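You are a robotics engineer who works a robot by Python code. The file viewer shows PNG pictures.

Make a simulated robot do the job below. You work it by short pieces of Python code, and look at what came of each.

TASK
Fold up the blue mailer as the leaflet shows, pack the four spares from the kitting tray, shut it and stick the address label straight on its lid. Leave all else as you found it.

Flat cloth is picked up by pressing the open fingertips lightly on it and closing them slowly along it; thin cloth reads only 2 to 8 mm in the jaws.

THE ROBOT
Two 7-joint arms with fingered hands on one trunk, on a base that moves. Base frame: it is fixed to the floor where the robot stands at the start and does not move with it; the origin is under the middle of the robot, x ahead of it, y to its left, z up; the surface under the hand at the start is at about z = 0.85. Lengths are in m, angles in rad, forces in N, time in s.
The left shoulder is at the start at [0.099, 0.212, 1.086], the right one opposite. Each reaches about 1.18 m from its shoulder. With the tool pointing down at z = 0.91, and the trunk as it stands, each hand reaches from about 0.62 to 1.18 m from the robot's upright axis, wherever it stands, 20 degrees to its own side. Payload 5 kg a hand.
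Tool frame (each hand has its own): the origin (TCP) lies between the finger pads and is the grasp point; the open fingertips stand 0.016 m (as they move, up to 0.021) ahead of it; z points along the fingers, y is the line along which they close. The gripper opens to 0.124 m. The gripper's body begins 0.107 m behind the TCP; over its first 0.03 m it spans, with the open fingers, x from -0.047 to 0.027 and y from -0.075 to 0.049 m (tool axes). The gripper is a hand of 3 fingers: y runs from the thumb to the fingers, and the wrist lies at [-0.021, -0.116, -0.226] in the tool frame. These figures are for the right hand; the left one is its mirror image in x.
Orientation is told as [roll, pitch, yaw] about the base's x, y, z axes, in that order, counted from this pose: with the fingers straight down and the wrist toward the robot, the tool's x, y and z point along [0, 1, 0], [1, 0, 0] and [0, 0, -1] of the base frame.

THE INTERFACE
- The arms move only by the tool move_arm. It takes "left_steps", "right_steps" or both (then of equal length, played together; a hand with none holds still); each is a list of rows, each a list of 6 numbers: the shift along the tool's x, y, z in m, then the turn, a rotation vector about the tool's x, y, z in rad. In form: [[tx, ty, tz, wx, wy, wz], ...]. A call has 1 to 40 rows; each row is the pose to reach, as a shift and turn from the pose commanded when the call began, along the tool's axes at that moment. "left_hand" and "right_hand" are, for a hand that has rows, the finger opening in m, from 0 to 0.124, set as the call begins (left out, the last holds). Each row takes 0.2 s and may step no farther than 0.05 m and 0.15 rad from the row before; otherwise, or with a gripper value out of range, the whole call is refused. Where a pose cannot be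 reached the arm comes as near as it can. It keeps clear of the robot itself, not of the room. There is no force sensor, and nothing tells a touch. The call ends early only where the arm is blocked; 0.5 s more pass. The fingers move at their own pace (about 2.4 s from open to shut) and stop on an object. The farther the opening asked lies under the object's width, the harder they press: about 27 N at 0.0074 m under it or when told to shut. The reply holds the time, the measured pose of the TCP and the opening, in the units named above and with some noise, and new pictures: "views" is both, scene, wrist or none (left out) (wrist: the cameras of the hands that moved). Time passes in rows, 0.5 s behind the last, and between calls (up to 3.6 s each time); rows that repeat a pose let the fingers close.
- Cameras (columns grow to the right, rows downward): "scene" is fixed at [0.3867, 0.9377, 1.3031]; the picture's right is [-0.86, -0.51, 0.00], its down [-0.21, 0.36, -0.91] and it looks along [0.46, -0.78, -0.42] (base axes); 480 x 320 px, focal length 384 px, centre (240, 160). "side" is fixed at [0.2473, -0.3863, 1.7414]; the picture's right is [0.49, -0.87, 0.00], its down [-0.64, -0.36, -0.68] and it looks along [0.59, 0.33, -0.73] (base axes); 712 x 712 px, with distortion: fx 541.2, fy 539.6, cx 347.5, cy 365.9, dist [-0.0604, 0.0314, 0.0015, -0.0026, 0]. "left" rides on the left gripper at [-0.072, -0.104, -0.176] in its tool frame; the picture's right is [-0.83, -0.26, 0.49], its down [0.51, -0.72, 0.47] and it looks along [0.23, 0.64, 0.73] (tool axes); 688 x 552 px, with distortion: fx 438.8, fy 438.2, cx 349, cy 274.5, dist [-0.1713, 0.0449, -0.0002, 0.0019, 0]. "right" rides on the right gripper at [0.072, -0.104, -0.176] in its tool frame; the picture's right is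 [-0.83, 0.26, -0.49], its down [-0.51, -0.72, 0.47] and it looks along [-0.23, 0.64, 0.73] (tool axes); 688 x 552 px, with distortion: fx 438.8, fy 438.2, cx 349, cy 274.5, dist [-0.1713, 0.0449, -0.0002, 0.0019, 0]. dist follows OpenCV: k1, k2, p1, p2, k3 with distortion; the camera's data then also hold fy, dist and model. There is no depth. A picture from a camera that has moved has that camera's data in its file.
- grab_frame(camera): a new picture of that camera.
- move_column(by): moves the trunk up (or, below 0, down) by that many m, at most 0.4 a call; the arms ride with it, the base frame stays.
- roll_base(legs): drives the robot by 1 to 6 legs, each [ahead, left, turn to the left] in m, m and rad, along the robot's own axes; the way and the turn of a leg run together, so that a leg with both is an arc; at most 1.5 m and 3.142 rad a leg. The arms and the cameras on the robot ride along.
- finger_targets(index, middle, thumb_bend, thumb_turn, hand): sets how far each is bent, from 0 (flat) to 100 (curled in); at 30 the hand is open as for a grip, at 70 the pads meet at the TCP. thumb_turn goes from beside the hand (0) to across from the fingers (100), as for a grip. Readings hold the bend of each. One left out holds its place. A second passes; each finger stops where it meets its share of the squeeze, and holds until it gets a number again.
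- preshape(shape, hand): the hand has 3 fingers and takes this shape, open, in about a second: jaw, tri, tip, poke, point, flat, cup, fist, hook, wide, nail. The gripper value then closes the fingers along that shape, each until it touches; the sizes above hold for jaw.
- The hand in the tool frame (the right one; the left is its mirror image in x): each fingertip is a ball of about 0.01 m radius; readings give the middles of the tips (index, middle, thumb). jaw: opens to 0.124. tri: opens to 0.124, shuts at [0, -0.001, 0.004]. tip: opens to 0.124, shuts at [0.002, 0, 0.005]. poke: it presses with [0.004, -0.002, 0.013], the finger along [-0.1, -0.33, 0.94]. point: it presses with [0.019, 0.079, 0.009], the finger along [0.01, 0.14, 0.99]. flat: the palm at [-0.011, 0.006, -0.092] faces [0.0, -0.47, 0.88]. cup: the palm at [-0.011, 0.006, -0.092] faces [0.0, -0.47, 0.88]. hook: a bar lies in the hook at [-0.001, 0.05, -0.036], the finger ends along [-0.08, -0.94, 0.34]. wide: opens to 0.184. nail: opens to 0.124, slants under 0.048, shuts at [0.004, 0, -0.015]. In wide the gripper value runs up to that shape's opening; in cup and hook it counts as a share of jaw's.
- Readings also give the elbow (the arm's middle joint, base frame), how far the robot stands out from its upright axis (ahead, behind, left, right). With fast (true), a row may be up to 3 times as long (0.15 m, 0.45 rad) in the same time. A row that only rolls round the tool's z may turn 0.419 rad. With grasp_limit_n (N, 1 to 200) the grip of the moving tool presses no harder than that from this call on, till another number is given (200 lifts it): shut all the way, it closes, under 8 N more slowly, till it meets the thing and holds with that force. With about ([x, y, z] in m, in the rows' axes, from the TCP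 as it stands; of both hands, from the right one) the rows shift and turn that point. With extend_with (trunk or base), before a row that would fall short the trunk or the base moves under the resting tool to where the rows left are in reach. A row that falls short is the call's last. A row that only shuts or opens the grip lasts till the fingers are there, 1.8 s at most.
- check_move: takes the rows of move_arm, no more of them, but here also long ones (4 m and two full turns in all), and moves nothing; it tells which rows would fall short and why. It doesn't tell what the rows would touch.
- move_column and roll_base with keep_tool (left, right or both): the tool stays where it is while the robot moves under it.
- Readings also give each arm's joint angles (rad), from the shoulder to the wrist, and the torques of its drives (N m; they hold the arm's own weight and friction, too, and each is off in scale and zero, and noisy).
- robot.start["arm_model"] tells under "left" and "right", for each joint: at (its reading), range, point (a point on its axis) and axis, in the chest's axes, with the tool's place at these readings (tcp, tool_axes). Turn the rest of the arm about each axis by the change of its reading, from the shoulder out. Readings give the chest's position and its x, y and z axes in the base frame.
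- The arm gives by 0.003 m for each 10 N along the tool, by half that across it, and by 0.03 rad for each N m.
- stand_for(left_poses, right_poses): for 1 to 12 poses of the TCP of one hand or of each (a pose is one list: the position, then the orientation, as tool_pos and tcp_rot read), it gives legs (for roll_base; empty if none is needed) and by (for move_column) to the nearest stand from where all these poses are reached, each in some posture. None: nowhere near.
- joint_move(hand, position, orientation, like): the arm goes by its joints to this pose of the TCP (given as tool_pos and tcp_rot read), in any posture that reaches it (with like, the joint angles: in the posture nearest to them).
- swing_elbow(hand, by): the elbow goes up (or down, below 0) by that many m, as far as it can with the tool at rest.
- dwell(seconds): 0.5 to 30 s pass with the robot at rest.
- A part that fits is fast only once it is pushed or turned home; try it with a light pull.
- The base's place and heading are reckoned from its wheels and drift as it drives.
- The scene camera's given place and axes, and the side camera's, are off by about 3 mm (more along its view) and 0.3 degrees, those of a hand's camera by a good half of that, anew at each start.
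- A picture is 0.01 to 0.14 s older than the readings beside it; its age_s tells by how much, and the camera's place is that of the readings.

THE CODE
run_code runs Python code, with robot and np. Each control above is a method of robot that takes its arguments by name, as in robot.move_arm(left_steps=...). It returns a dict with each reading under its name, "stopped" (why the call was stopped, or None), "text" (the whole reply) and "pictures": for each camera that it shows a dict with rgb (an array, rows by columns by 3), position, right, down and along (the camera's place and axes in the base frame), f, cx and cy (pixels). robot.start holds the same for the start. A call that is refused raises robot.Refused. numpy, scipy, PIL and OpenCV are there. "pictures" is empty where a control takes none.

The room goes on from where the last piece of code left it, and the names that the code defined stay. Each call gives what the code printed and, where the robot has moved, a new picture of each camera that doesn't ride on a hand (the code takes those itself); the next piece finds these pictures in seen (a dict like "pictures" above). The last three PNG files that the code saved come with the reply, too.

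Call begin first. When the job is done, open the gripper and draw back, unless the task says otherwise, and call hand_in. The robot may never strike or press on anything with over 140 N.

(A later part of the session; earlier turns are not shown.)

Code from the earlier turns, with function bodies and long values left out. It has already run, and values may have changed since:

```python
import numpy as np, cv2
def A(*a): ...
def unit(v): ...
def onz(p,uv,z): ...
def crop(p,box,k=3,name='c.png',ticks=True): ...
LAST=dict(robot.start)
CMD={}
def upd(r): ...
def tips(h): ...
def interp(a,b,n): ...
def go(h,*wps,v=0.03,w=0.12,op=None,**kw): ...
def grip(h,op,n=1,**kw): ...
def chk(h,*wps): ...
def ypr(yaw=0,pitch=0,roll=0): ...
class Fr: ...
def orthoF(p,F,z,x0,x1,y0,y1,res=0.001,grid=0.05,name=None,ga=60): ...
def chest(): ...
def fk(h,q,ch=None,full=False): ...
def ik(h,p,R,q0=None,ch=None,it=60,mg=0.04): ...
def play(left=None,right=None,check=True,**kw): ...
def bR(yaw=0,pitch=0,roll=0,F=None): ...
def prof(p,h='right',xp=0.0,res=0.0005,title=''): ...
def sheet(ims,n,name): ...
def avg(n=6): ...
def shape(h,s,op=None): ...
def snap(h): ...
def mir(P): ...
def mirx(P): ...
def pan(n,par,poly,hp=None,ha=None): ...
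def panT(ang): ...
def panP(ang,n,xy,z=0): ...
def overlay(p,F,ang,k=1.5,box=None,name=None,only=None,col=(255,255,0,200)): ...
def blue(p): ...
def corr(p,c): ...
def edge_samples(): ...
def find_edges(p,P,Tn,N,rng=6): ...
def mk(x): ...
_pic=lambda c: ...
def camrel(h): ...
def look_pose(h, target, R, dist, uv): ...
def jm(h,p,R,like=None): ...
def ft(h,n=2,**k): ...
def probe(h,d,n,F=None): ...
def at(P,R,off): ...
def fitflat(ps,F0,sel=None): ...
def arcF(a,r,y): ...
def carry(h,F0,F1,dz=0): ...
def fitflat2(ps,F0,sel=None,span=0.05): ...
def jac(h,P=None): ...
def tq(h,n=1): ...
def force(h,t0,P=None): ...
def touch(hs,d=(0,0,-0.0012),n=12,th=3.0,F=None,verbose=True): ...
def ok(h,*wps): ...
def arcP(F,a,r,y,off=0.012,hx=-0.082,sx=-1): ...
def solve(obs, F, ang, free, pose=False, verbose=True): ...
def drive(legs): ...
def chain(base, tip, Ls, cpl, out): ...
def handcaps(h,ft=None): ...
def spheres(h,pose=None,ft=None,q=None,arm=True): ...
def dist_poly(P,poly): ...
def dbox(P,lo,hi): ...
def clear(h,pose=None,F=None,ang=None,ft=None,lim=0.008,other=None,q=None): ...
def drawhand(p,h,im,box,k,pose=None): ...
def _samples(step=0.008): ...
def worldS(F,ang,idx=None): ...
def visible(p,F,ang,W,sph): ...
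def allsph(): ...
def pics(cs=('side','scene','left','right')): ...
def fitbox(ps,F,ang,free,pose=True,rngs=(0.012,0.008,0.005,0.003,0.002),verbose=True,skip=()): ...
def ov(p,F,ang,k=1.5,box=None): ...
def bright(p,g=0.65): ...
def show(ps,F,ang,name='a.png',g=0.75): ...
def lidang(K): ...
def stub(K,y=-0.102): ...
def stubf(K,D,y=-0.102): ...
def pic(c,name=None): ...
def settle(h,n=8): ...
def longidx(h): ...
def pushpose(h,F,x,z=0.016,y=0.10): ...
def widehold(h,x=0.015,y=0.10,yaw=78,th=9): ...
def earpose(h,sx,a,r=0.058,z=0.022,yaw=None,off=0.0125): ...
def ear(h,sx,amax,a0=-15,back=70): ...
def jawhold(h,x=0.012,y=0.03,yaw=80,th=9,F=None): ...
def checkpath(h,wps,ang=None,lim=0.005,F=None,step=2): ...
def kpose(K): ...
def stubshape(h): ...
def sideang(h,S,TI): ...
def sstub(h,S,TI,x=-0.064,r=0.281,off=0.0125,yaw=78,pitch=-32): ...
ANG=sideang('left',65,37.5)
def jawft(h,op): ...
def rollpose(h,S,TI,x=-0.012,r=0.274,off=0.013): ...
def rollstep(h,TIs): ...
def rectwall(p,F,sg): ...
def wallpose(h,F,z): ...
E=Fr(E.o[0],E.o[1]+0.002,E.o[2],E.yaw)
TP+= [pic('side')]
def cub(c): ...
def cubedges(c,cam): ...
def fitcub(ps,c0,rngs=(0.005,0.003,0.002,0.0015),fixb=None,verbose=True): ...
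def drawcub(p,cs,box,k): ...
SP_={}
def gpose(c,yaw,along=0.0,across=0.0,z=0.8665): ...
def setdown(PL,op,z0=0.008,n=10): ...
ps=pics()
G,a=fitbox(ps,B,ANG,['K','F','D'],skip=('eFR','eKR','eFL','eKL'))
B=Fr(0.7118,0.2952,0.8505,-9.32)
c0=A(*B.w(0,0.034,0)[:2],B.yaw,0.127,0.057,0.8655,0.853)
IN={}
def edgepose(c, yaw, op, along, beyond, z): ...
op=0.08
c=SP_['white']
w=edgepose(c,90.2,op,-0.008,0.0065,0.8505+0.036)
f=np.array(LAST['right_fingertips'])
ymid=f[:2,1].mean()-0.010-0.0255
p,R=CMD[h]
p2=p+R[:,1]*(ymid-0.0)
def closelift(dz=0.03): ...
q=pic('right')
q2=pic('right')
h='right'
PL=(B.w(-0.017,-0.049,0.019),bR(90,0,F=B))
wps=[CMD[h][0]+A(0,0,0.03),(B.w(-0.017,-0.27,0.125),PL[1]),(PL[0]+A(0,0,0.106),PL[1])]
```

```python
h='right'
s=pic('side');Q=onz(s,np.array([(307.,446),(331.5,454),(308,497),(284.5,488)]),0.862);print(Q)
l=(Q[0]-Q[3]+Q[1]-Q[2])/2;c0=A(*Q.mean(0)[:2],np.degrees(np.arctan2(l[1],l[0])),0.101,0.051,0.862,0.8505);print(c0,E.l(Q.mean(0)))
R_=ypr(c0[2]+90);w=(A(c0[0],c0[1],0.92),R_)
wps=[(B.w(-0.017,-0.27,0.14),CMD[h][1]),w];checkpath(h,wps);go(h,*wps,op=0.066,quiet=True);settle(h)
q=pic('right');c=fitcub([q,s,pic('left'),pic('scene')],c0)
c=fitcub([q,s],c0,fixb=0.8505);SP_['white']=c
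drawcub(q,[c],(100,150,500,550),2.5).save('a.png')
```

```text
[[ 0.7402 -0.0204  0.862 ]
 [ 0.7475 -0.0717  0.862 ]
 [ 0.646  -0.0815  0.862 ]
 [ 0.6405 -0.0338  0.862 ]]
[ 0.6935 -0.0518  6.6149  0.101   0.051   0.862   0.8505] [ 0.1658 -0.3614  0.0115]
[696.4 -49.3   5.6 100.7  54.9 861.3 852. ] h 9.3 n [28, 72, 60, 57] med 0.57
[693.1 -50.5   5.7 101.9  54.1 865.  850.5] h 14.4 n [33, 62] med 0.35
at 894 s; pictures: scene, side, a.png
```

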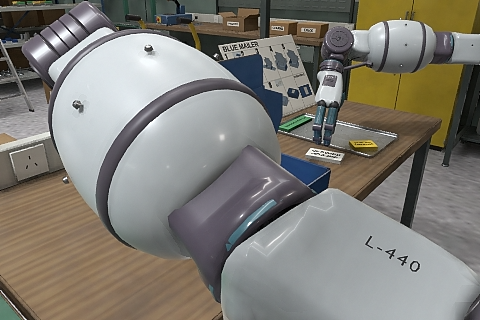

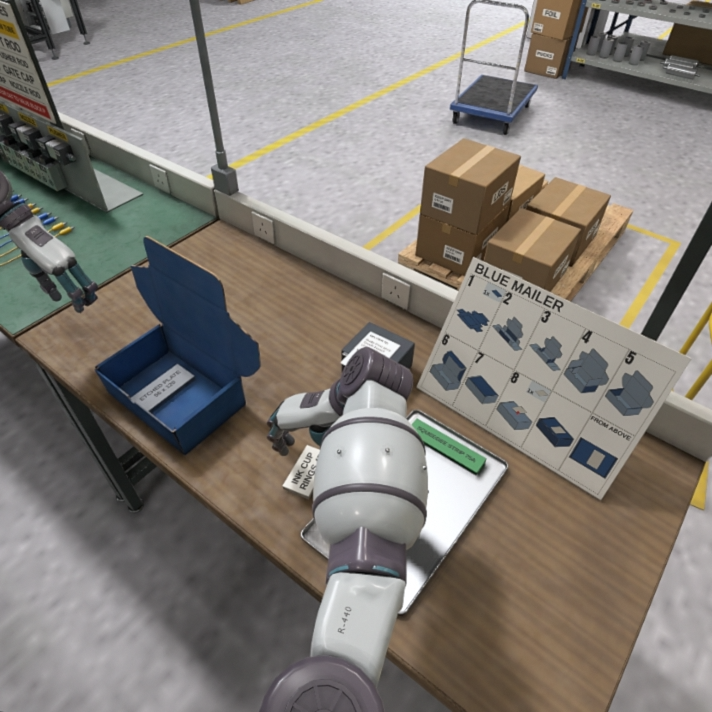

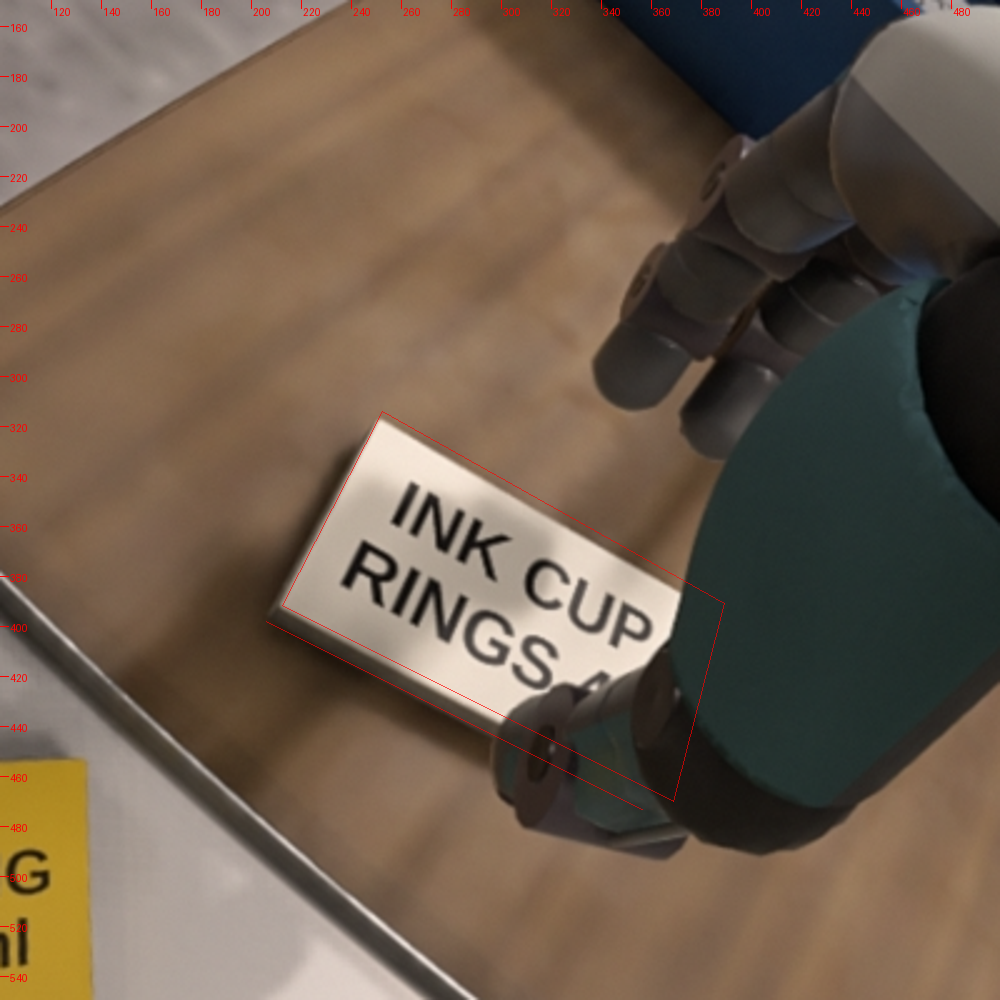

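```python
h='right'
R_=ypr(95.7,-1.2);P=A(0.694,-0.052,0.8505+0.021)-R_[:,0]*(-0.002)
go(h,(P+A(0,0,0.02),R_),(P,R_),v=0.01,quiet=True)
touch([h],d=(0,0,-0.001),n=12,th=5,F=E)
def track(q0,q1,box):
    g=lambda q:cv2.cvtColor(q['rgb'],cv2.COLOR_RGB2GRAY).astype(np.float32)
    a=g(q0)[box[1]:box[3],box[0]:box[2]];b=g(q1)[box[1]-15:box[3]+15,box[0]-15:box[2]+15]
    r=cv2.matchTemplate(cv2.resize(b,None,fx=4,fy=4,interpolation=cv2.INTER_CUBIC),cv2.resize(a,None,fx=4,fy=4,interpolation=cv2.INTER_CUBIC),cv2.TM_CCOEFF_NORMED)
    _,m,_,l=cv2.minMaxLoc(r);return (l[0]/4-15,l[1]/4-15,round(m,2))
grip(h,0.0,n=2,grasp_limit_n=10,quiet=True);upd(robot.dwell(seconds=1.0));print(LAST['right_opening'],LAST['right_fingertips'],(E.l(tips(h))[:,2]*1000).round(1))
q0=pic('right')
p,R=CMD[h];go(h,p+A(0,0,0.012),v=0.006,quiet=True)
for i in range(5):
    q=pic('right');print(LAST['right_opening'],track(q0,q,(275,315,345,385)));upd(robot.dwell(seconds=1.0))
sheet([crop(x,(150,150,550,500),2,None) for x in (q0,q)],2,'a.png')
```

```text
right cmd [ 164.3 -362.    19. ] lag -1.7 f 0.2 | 
right cmd [ 164.3 -362.    18. ] lag -0.7 f -0.5 | 
right cmd [ 164.3 -362.    17. ] lag 0.4 f 0.3 | 
right cmd [ 164.3 -362.    16. ] lag 1.0 f 1.3 | 
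right cmd [ 164.3 -362.    15. ] lag 1.9 f 2.3 | 
right cmd [ 164.3 -362.    14. ] lag 2.2 f 4.0 | 
right cmd [ 164.3 -362.    13. ] lag 3.0 f 5.1 | 
right touch tips [[144.3, -323.4, 11.1], [168.2, -318.0, 11.8], [175.2, -404.1, 12.0]]
0.0467 [[0.0088, 0.0292, 0.0052], [-0.0149, 0.0294, 0.0056], [-0.0003, -0.0401, 0.0031]] [10.6 10.4 12.1]
0.0466 (0.25, -0.5, 0.99)
0.0466 (0.25, -0.5, 0.99)
0.0466 (0.25, -0.5, 0.99)
0.0466 (0.25, -0.5, 0.99)
0.0461 (0.25, 0.0, 0.99)
at 908 s; pictures: scene, side, a.png
```

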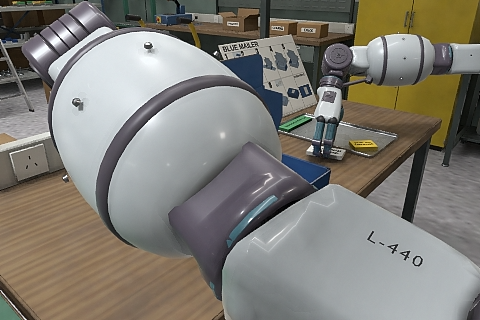

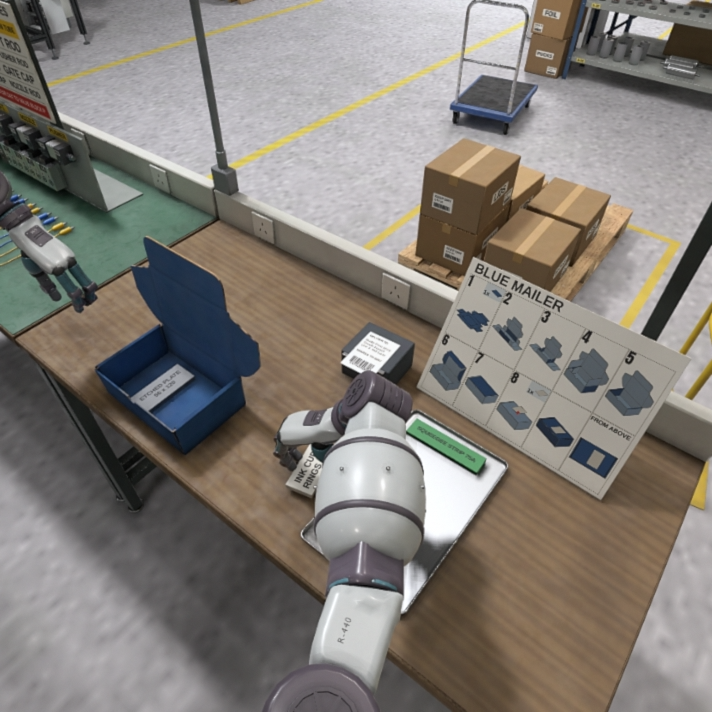

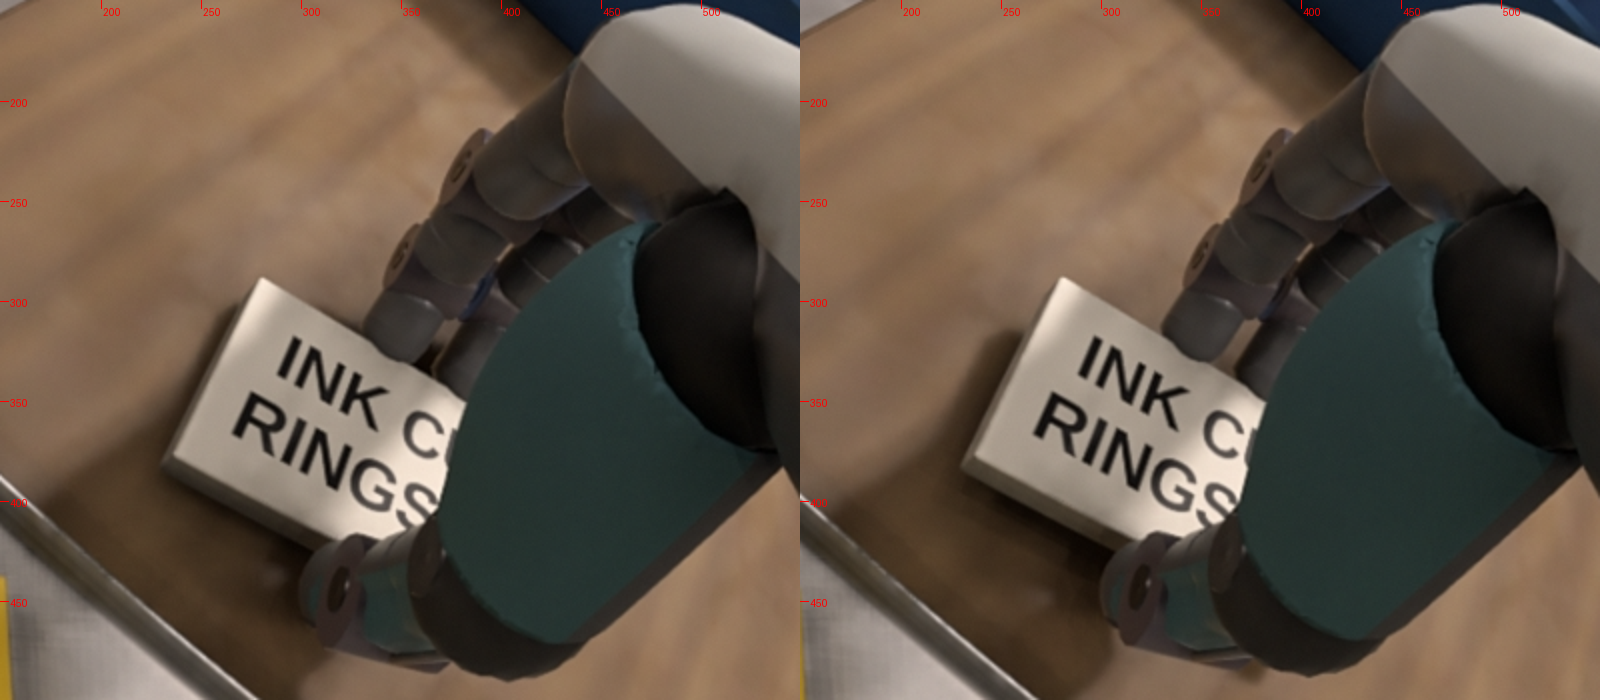

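```python
h='right';p,R=CMD[h]
go(h,p-A(0,0,0.0095),v=0.004,quiet=True);grip(h,0.060,n=2,quiet=True);upd(robot.dwell(seconds=0.8))
R_=ypr(95.7,-2.6);P=p-A(0,0,0.0095)-R[:,1]*0.003
go(h,(P+A(0,0,0.003),R_),quiet=True);touch([h],d=(0,0,-0.001),n=10,th=4,F=E,verbose=False)
grip(h,0.0,n=2,grasp_limit_n=10,quiet=True);upd(robot.dwell(seconds=1.0));print(LAST['right_opening'],LAST['right_fingertips'],(E.l(tips(h))[:,2]*1000).round(1))
q0=pic('right');z0=CMD[h][0][2];print(z0-0.8505)
p,R=CMD[h];go(h,p+A(0,0,0.016),v=0.006,quiet=True)
q=pic('right');print(LAST['right_opening'],track(q0,q,(275,315,345,385)))
RB=bR(90,-2.6,F=B)
w=(B.w(-0.017,-0.215,z0-0.8505+0.018),RB);checkpath(h,[w],lim=0.003);go(h,w,v=0.015,quiet=True)
q=pic('right');print(LAST['right_opening'],track(q0,q,(275,315,345,385)))
sheet([crop(x,(150,150,550,500),2,None) for x in (q0,q)],2,'a.png')
```

```text
right touch tips [[145.5, -329.3, 13.6], [169.8, -322.3, 13.6], [176.4, -404.4, 12.2]]
0.0485 [[0.0089, 0.0319, 0.0046], [-0.0157, 0.032, 0.0048], [-0.0002, -0.0367, 0.0031]] [13.4 13.3 12.5]
0.014437172740349946
0.0483 (0.0, -0.25, 1.0)
0.047 (-0.25, 0.25, 0.91)
at 920 s; pictures: scene, side, a.png
```

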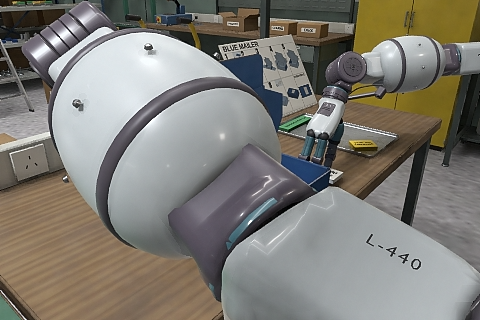

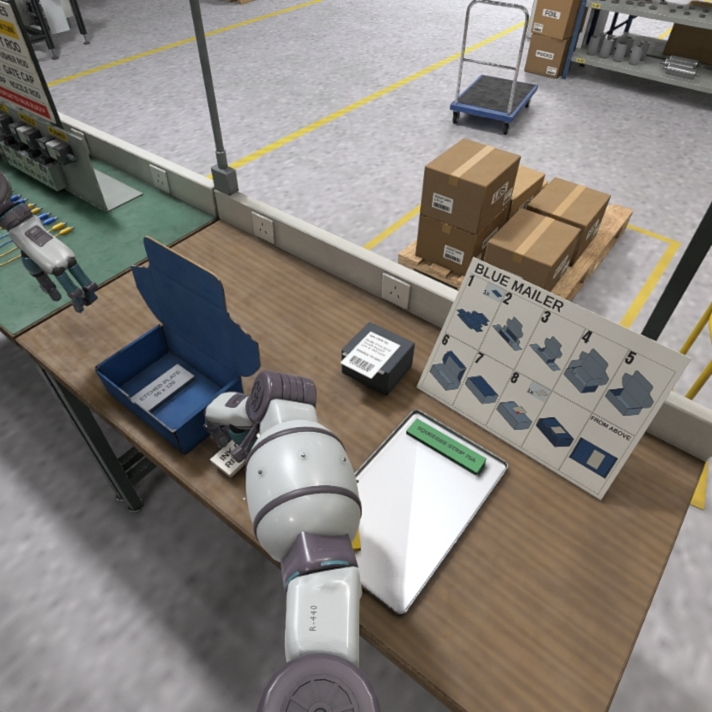

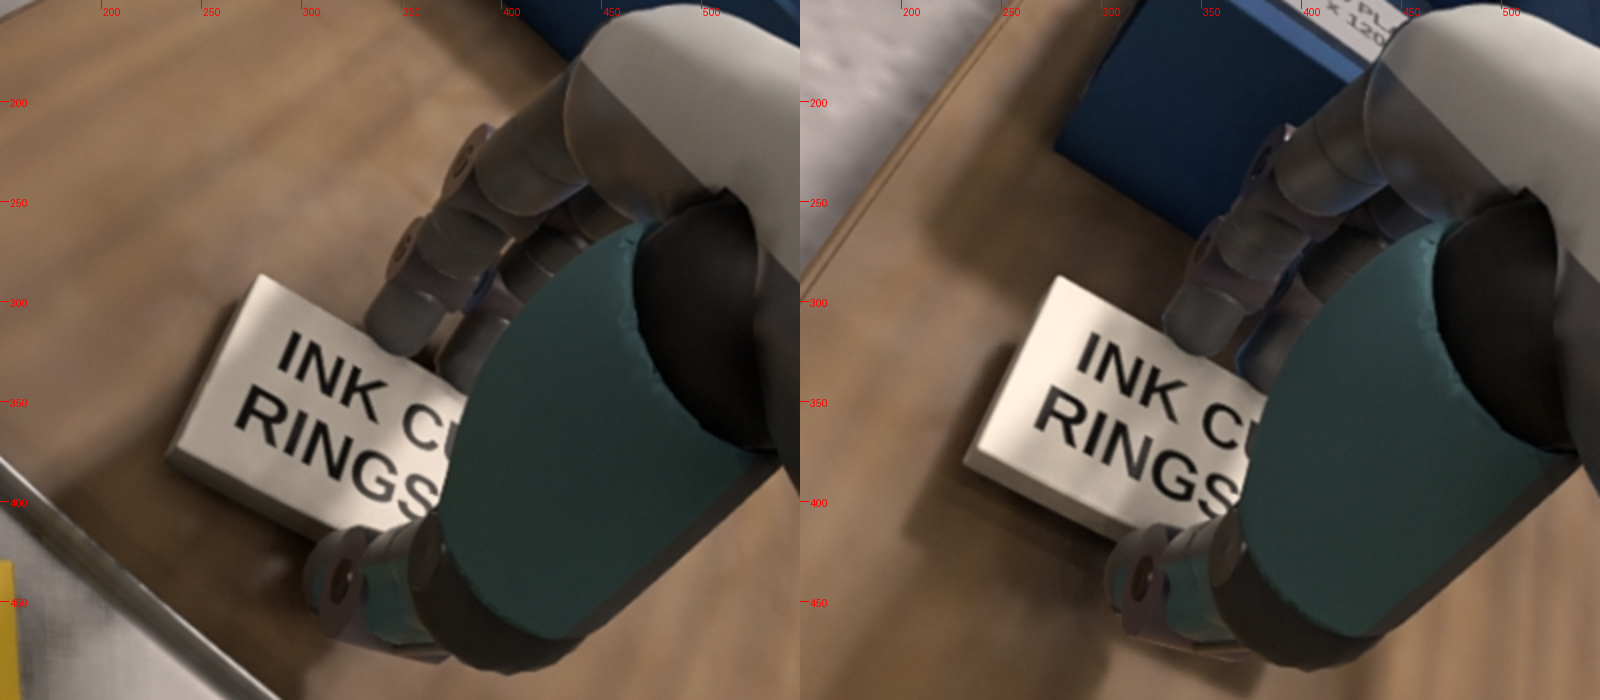

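```python
h='right';print(LAST['right_fingertips']);p,R=CMD[h]
go(h,p-A(0,0,0.015),v=0.004,quiet=True);grip(h,0.058,n=2,quiet=True);upd(robot.dwell(seconds=0.8))
RB=bR(90,-1.4,F=B);P=p-A(0,0,0.015)-R[:,1]*0.001
go(h,(P+A(0,0,0.003),RB),quiet=True);touch([h],d=(0,0,-0.001),n=10,th=6,F=B,verbose=False)
grip(h,0.0,n=2,grasp_limit_n=9,quiet=True);upd(robot.dwell(seconds=1.0));print(LAST['right_opening'],LAST['right_fingertips'],(E.l(tips(h))[:,2]*1000).round(1))
q0=pic('right');op0=LAST['right_opening'];f=np.array(LAST['right_fingertips']);yoff=(f[:2,1].mean()+f[2,1])/2;print('yoff',yoff)
p,R=CMD[h];go(h,p+A(0,0,0.016),v=0.006,quiet=True)
q=pic('right');print(LAST['right_opening'],track(q0,q,(275,315,345,385)))
assert LAST['right_opening']>op0-0.0012
PL=(B.w(-0.017,-0.048,0.018),RB)
wps=[B.w(-0.017,-0.213,0.108),B.w(-0.017,-0.055,0.108),PL[0]+A(0,0,0.06)];checkpath(h,wps,lim=0.004)
go(h,*wps,v=0.016,quiet=True)
q=pic('right');print(LAST['right_opening'],track(q0,q,(275,315,345,385)))
if LAST['right_opening']>0.042: setdown(PL,0.061)
ps=pics();G,a=fitbox(ps,B,ANG,['K','F','D'],skip=('eFR','eKR','eFL','eKL'));show(ps,G,a)
IN['white']=c=fitcub([ps[3],ps[2]],A(*B.w(-0.013,-0.051,0)[:2],B.yaw,0.101,0.051,0.865,0.853),fixb=0.853);print((B.l(cub(c)[:4])*1000).round(0).tolist())
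```

```text
[[0.0089, 0.0319, 0.0046], [-0.0157, 0.032, 0.0048], [0.0002, -0.0366, 0.0036]]
right touch tips [[-25.9, -177.5, 11.2], [-0.9, -179.2, 10.9], [-17.0, -256.3, 11.8]]
0.0478 [[0.008, 0.0308, 0.0038], [-0.0161, 0.0304, 0.0044], [-0.0014, -0.0391, 0.0036]] [11.9 11.4 11.4]
yoff -0.00425
0.0471 (-0.5, -1.25, 0.99)
0.0461 (0.75, -0.75, 0.91)
right cmd [-17. -48.  23.] lag -0.5 f -0.4 | 
right cmd [-17.  -48.   21.5] lag 0.1 f 0.1 | 
right cmd [-17. -48.  20.] lag -0.8 f 1.8 | 
right cmd [-17.  -48.   18.5] lag 0.6 f 4.6 | 
right touch tips [[-23.7, -15.7, 14.8], [-0.9, -16.0, 15.0], [-15.0, -86.1, 14.7]]
open 0.0632
Fr(0.7119,0.2946,0.8505,-9.35) E [126.2 -16.7] {'K': 87.0, 'F': 86.9, 'D': 0.5} n [130, 0, 223, 148] med mm 0.49
[691.7 249.5  -9.6 100.4  54.2 863.7 853. ] h 10.6 n [40, 60] med 0.1
[[38.0, -21.0, 13.0], [-62.0, -21.0, 13.0], [-63.0, -75.0, 13.0], [38.0, -76.0, 13.0]]
at 945 s; pictures: scene, side, a.png
```

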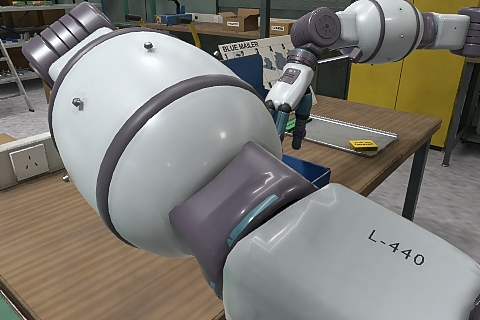

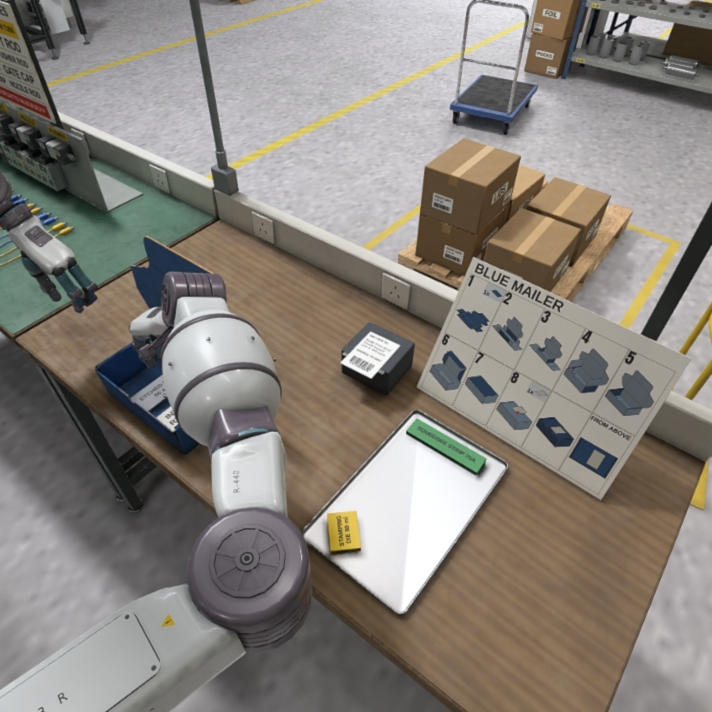

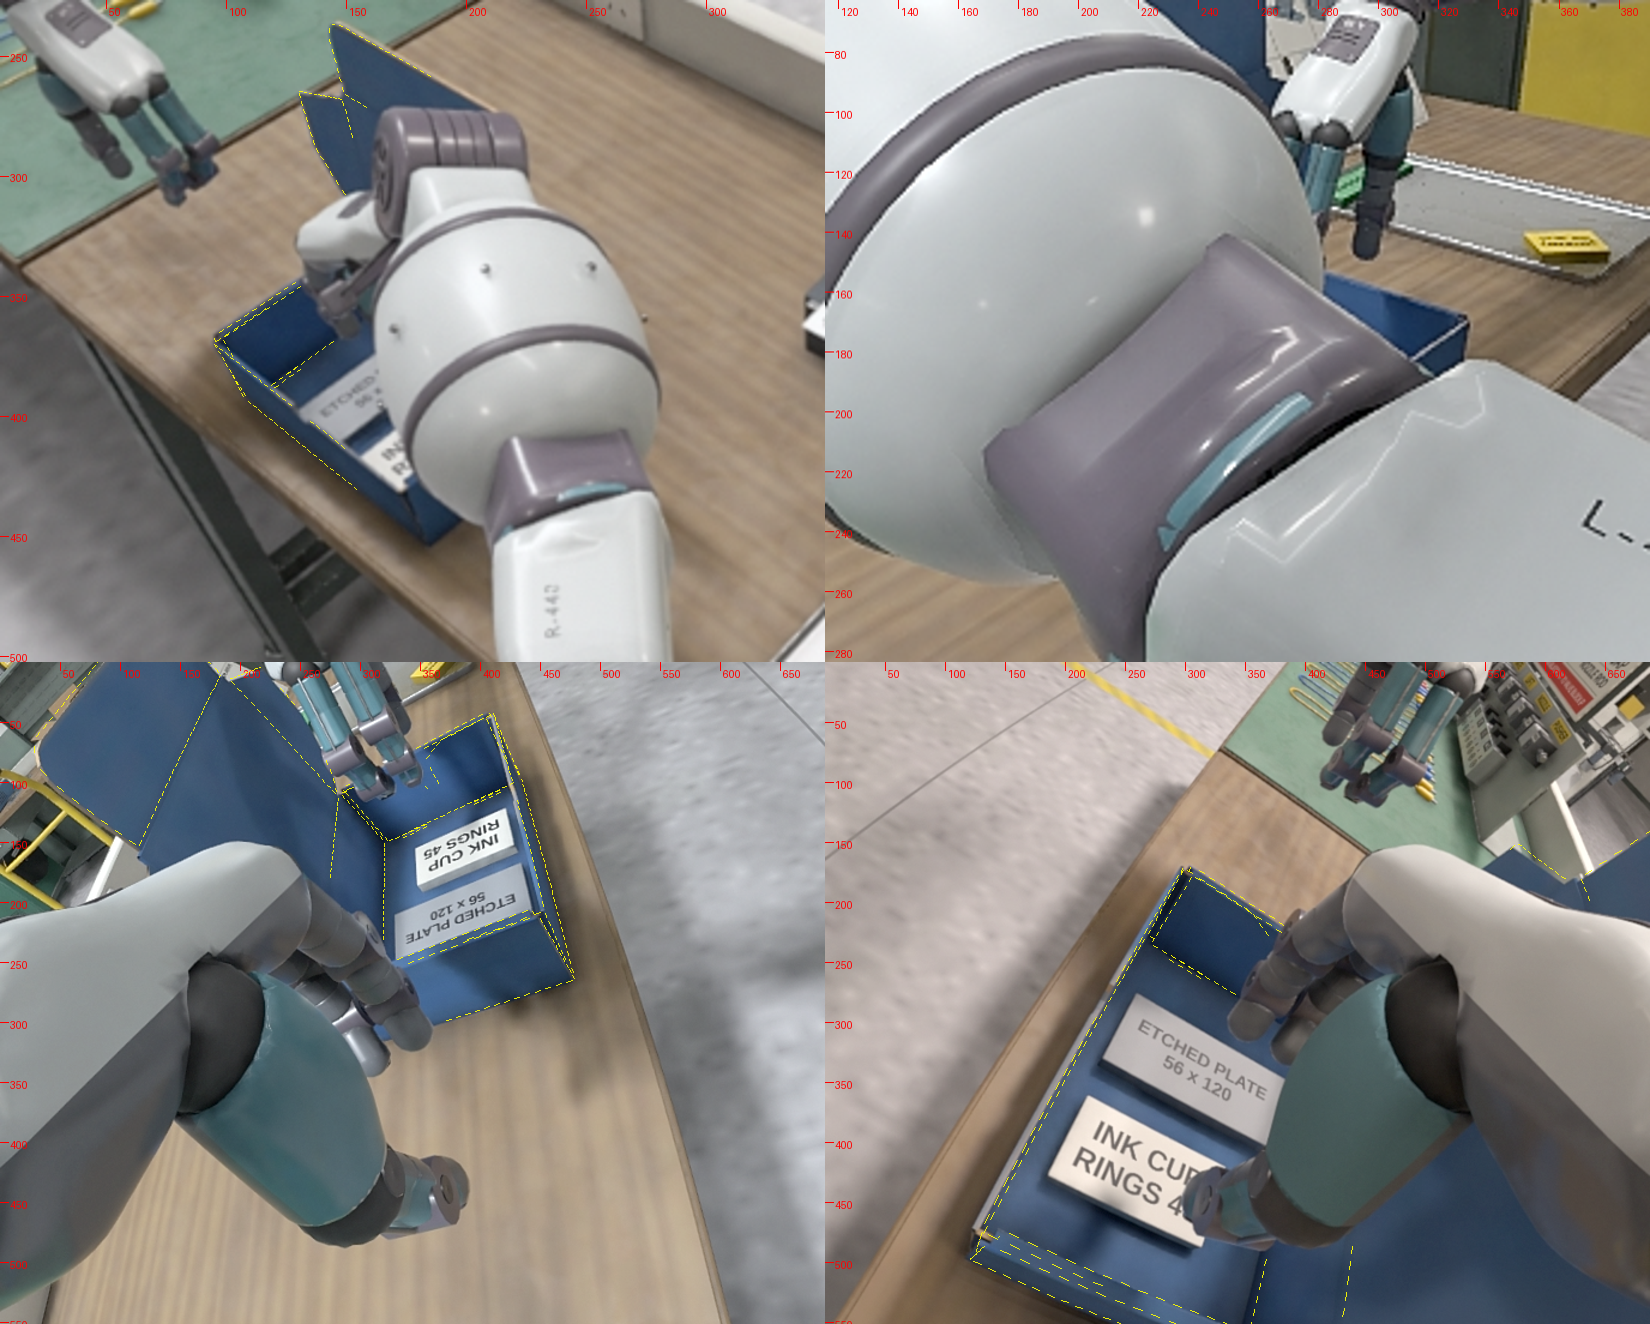

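```python
h='right';op=0.062;c=SP_['green']
w=edgepose(c,-8.4,op,-0.003,0.0065,0.8505+0.034);w=(w[0],ypr(-8.4,-1.4))
wps=[(B.w(-0.02,-0.30,0.15),CMD[h][1]),(A(0.76,-0.2,0.97),ypr(10)),(w[0]+A(0,0,0.05),w[1]),w]
checkpath(h,wps,lim=0.012);print(ok(h,*wps));go(h,*wps,op=op,quiet=True);settle(h)
print((E.l(tips(h))*1000).round(1).tolist())
q=pic('right');c2=fitcub([q,TP[3]],c,fixb=0.853);print((E.l(cub(c2)[:4])*1000).round(0).tolist())
drawcub(q,[c],(100,100,600,550),2).save('a.png')
```

```text
OK
[[404.1, -517.4, 27.8], [406.2, -541.2, 28.3], [322.8, -528.8, 27.5]]
[ 879.9 -255.    81.3  161.6   45.6  853.9  853. ] h 0.9 n [29, 60] med 0.41
[[359.0, -450.0, 3.0], [362.0, -612.0, 3.0], [408.0, -611.0, 3.0], [405.0, -449.0, 3.0]]
at 951 s; pictures: scene, side, a.png
```

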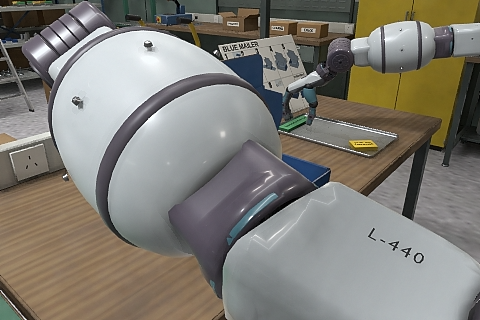

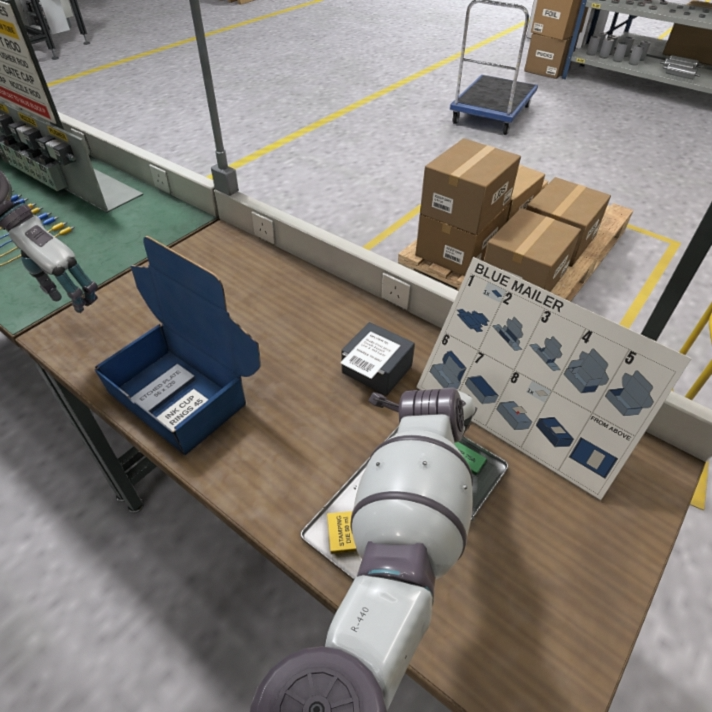

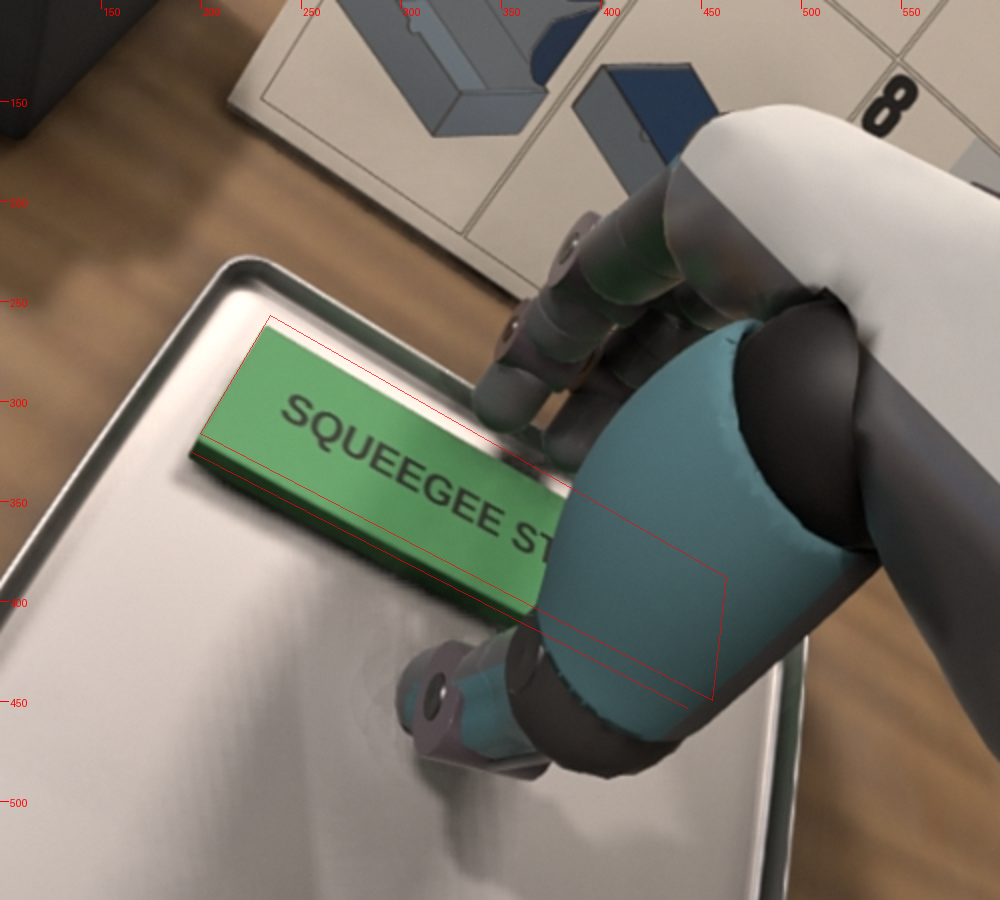

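```python
h='right';p,R=CMD[h];go(h,p-R[:,1]*0.001,quiet=True)
touch([h],d=(0,0,-0.001),n=9,th=2.0,F=E)
p,R=CMD[h];u=unit(R[:,1]*A(1,1,0))
go(h,p-u*0.005-A(0,0,0.002),p-u*0.028-A(0,0,0.002),v=0.003,quiet=True)
print((E.l(tips(h))*1000).round(1).tolist())
p,R=CMD[h];go(h,p+u*0.004,p+u*0.004+A(0,0,0.05),v=0.01,quiet=True)
q1=pic('right')
R2=ypr(-8.4,-30);P2=look_pose(h,(0.852,-0.22,0.86),R2,0.30,(200,330));print(P2,ok(h,(P2,R2)));checkpath(h,[(P2,R2)],lim=0.015)
drawcub(q1,[c],(100,100,600,550),2).save('a.png')
```

```text
right cmd [ 363.8 -528.1   32. ] lag -0.4 f -0.5 | 
right cmd [ 363.8 -528.1   31. ] lag -0.9 f -0.1 | 
right cmd [ 363.8 -528.1   30. ] lag -1.6 f -0.3 | 
right cmd [ 363.8 -528.1   29. ] lag -0.5 f -0.5 | 
right cmd [ 363.8 -528.1   28. ] lag -0.1 f 0.6 | 
right cmd [ 363.8 -528.1   27. ] lag -0.9 f -0.2 | 
right cmd [ 363.8 -528.1   26. ] lag -0.9 f -0.4 | 
right cmd [ 363.8 -528.1   25. ] lag -0.6 f -0.2 | 
right cmd [ 363.8 -528.1   24. ] lag 0.5 f -0.3 | 
right NO touch tips [[404.4, -516.6, 20.3], [406.5, -540.5, 20.8], [323.1, -528.0, 20.0]]
[[375.3, -518.0, 18.9], [377.4, -541.9, 19.5], [294.0, -529.4, 18.5]]
[ 0.7755 -0.2801  0.9279] OK
at 960 s; pictures: scene, side, a.png
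```

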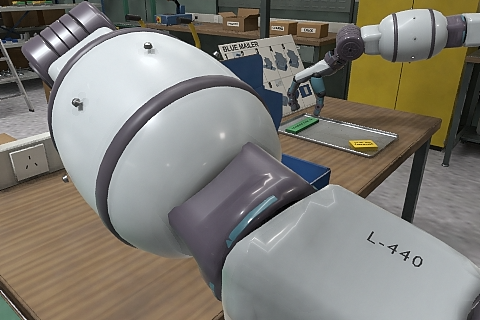

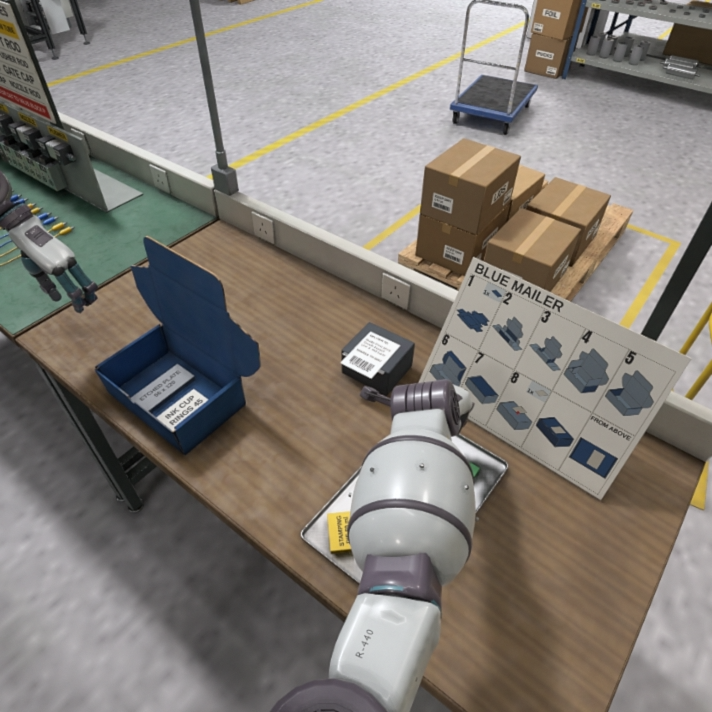

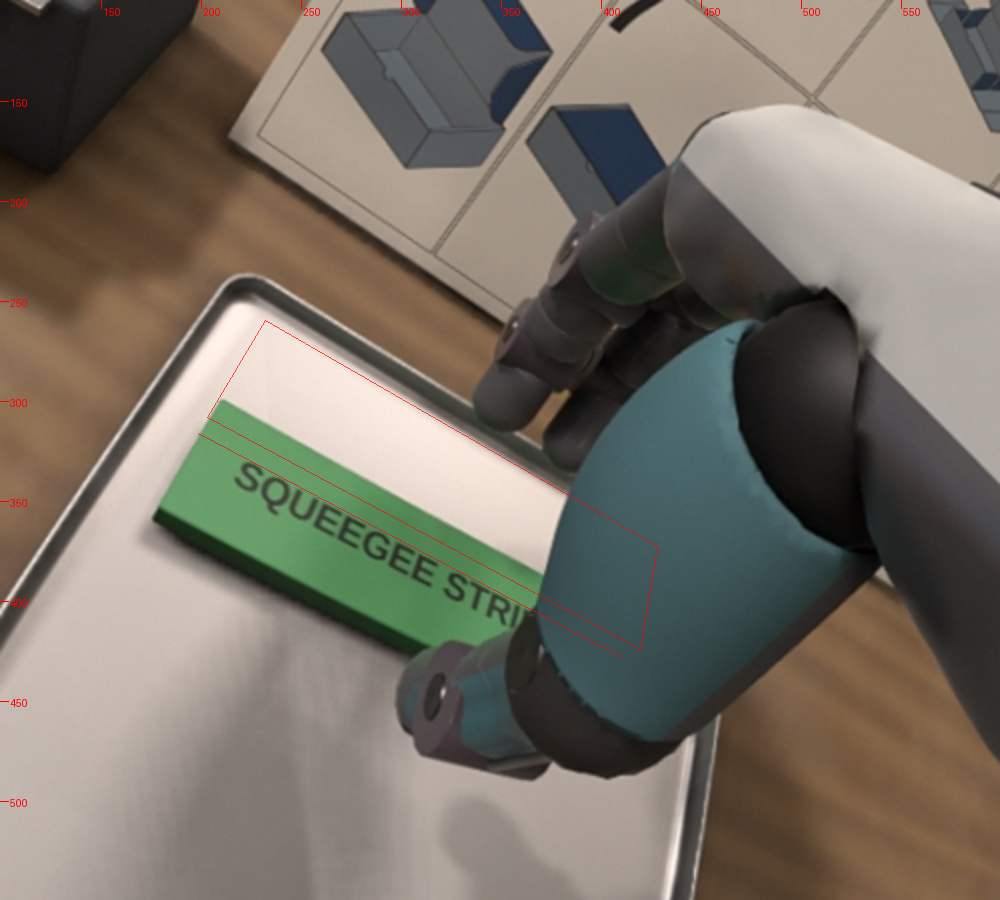

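```python
h='right';sc=pic('scene')
go(h,(P2,R2),quiet=True);upd(robot.dwell(seconds=0.5));q2=pic('right')
c0=SP_['green'].copy();c0[:2]-=0.031*A(np.cos(np.radians(-8.4)),np.sin(np.radians(-8.4)));c0[4]=0.040
c=fitcub([q2,q1,sc],c0);c=fitcub([q2],c,fixb=0.8535);print((E.l(cub(c)[:4])*1000).round(0).tolist())
sheet([drawcub(q2,[c],(80,200,400,460),2.6),drawcub(q1,[c],(120,230,440,490),2.6)],2,'a.png')
```

```text
[ 843.3 -249.9   81.8  159.2   37.9  865.8  855.7] h 10.2 n [59, 25, 71] med 0.43
[ 843.4 -250.    82.   158.8   39.9  865.9  853.5] h 12.4 n [60] med 0.11
[[324.0, -453.0, 15.0], [329.0, -612.0, 15.0], [369.0, -611.0, 15.0], [364.0, -452.0, 15.0]]
at 962 s; pictures: scene, side, a.png
```

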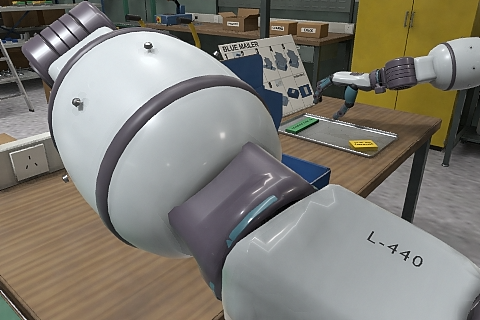

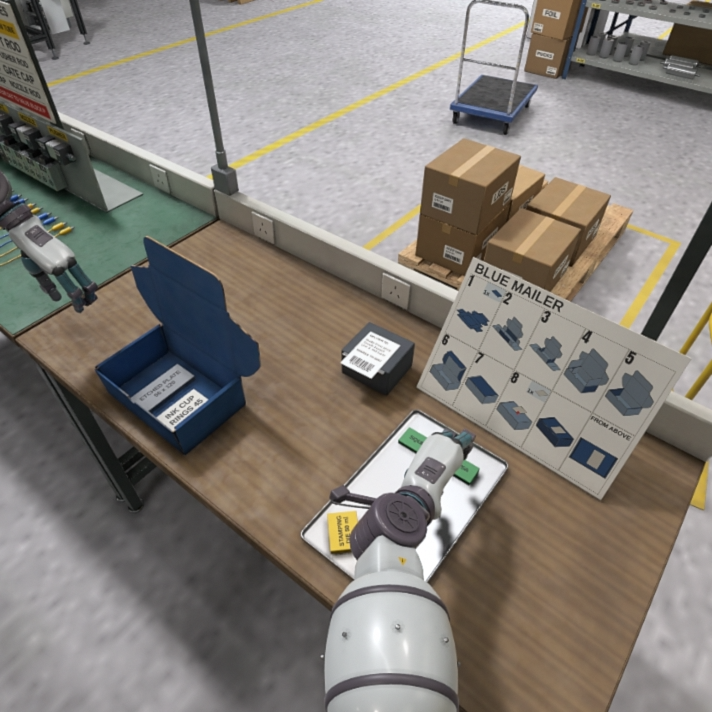

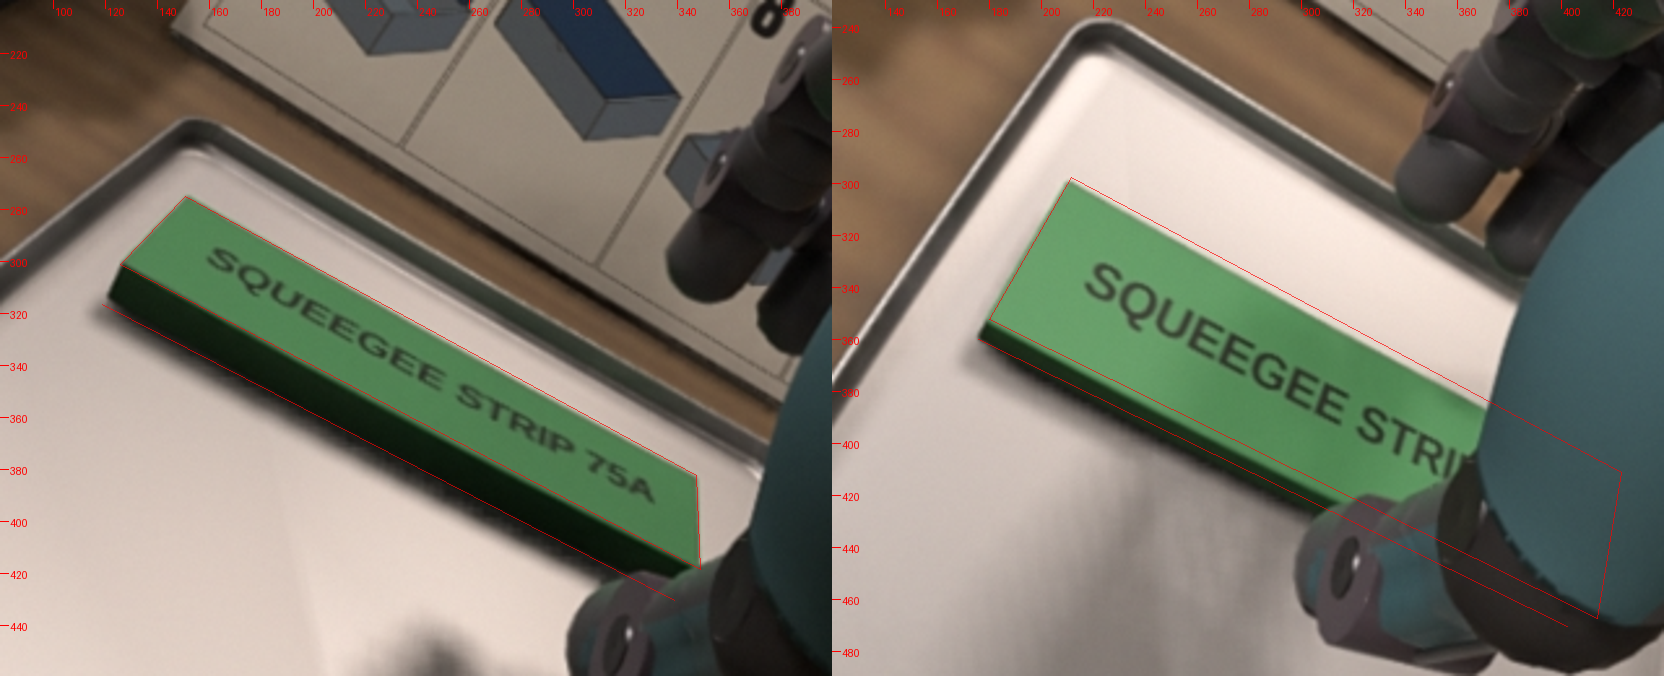

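```python
h='right';SP_['green']=c=A(0.8434,-0.250,81.9,0.159,0.039,0.8658,0.8555)
R_=ypr(-8.1);go(h,(A(0.8434,-0.25,0.93),R_),quiet=True)
shape(h,'nail',0.0475);upd(robot.dwell(seconds=1.5));settle(h);f=np.array(LAST['right_fingertips']);print(f,LAST['right_opening'],LAST['right_bend'])
mid=(f[0]+f[2])/2
dv=f[0]-f[2];R_=ypr(-8.1+np.degrees(np.arctan2(-dv[0],dv[1])),0)
print('pinch dir',R_@unit(dv))
w=at(A(c[0],c[1],0.8505+0.030),R_,mid);go(h,w,v=0.015,quiet=True);print((E.l(tips(h))*1000).round(1).tolist(),clear(h,lim=0.015))
q=pic('right');drawcub(q,[c],(100,150,550,550),2.2).save('a.png')
```

```text
[[ 0.0031  0.0343 -0.0151]
 [-0.0121 -0.005  -0.0573]
 [ 0.0034 -0.0338 -0.0161]] 0.0485 [64.0, 93.0, 44.0, 100.0]
pinch dir [ 0.9899 -0.1409 -0.0147]
[[382.1, -529.4, 28.4], [343.1, -545.7, 70.5], [314.0, -531.0, 29.2]]
at 972 s; pictures: scene, side, a.png
```

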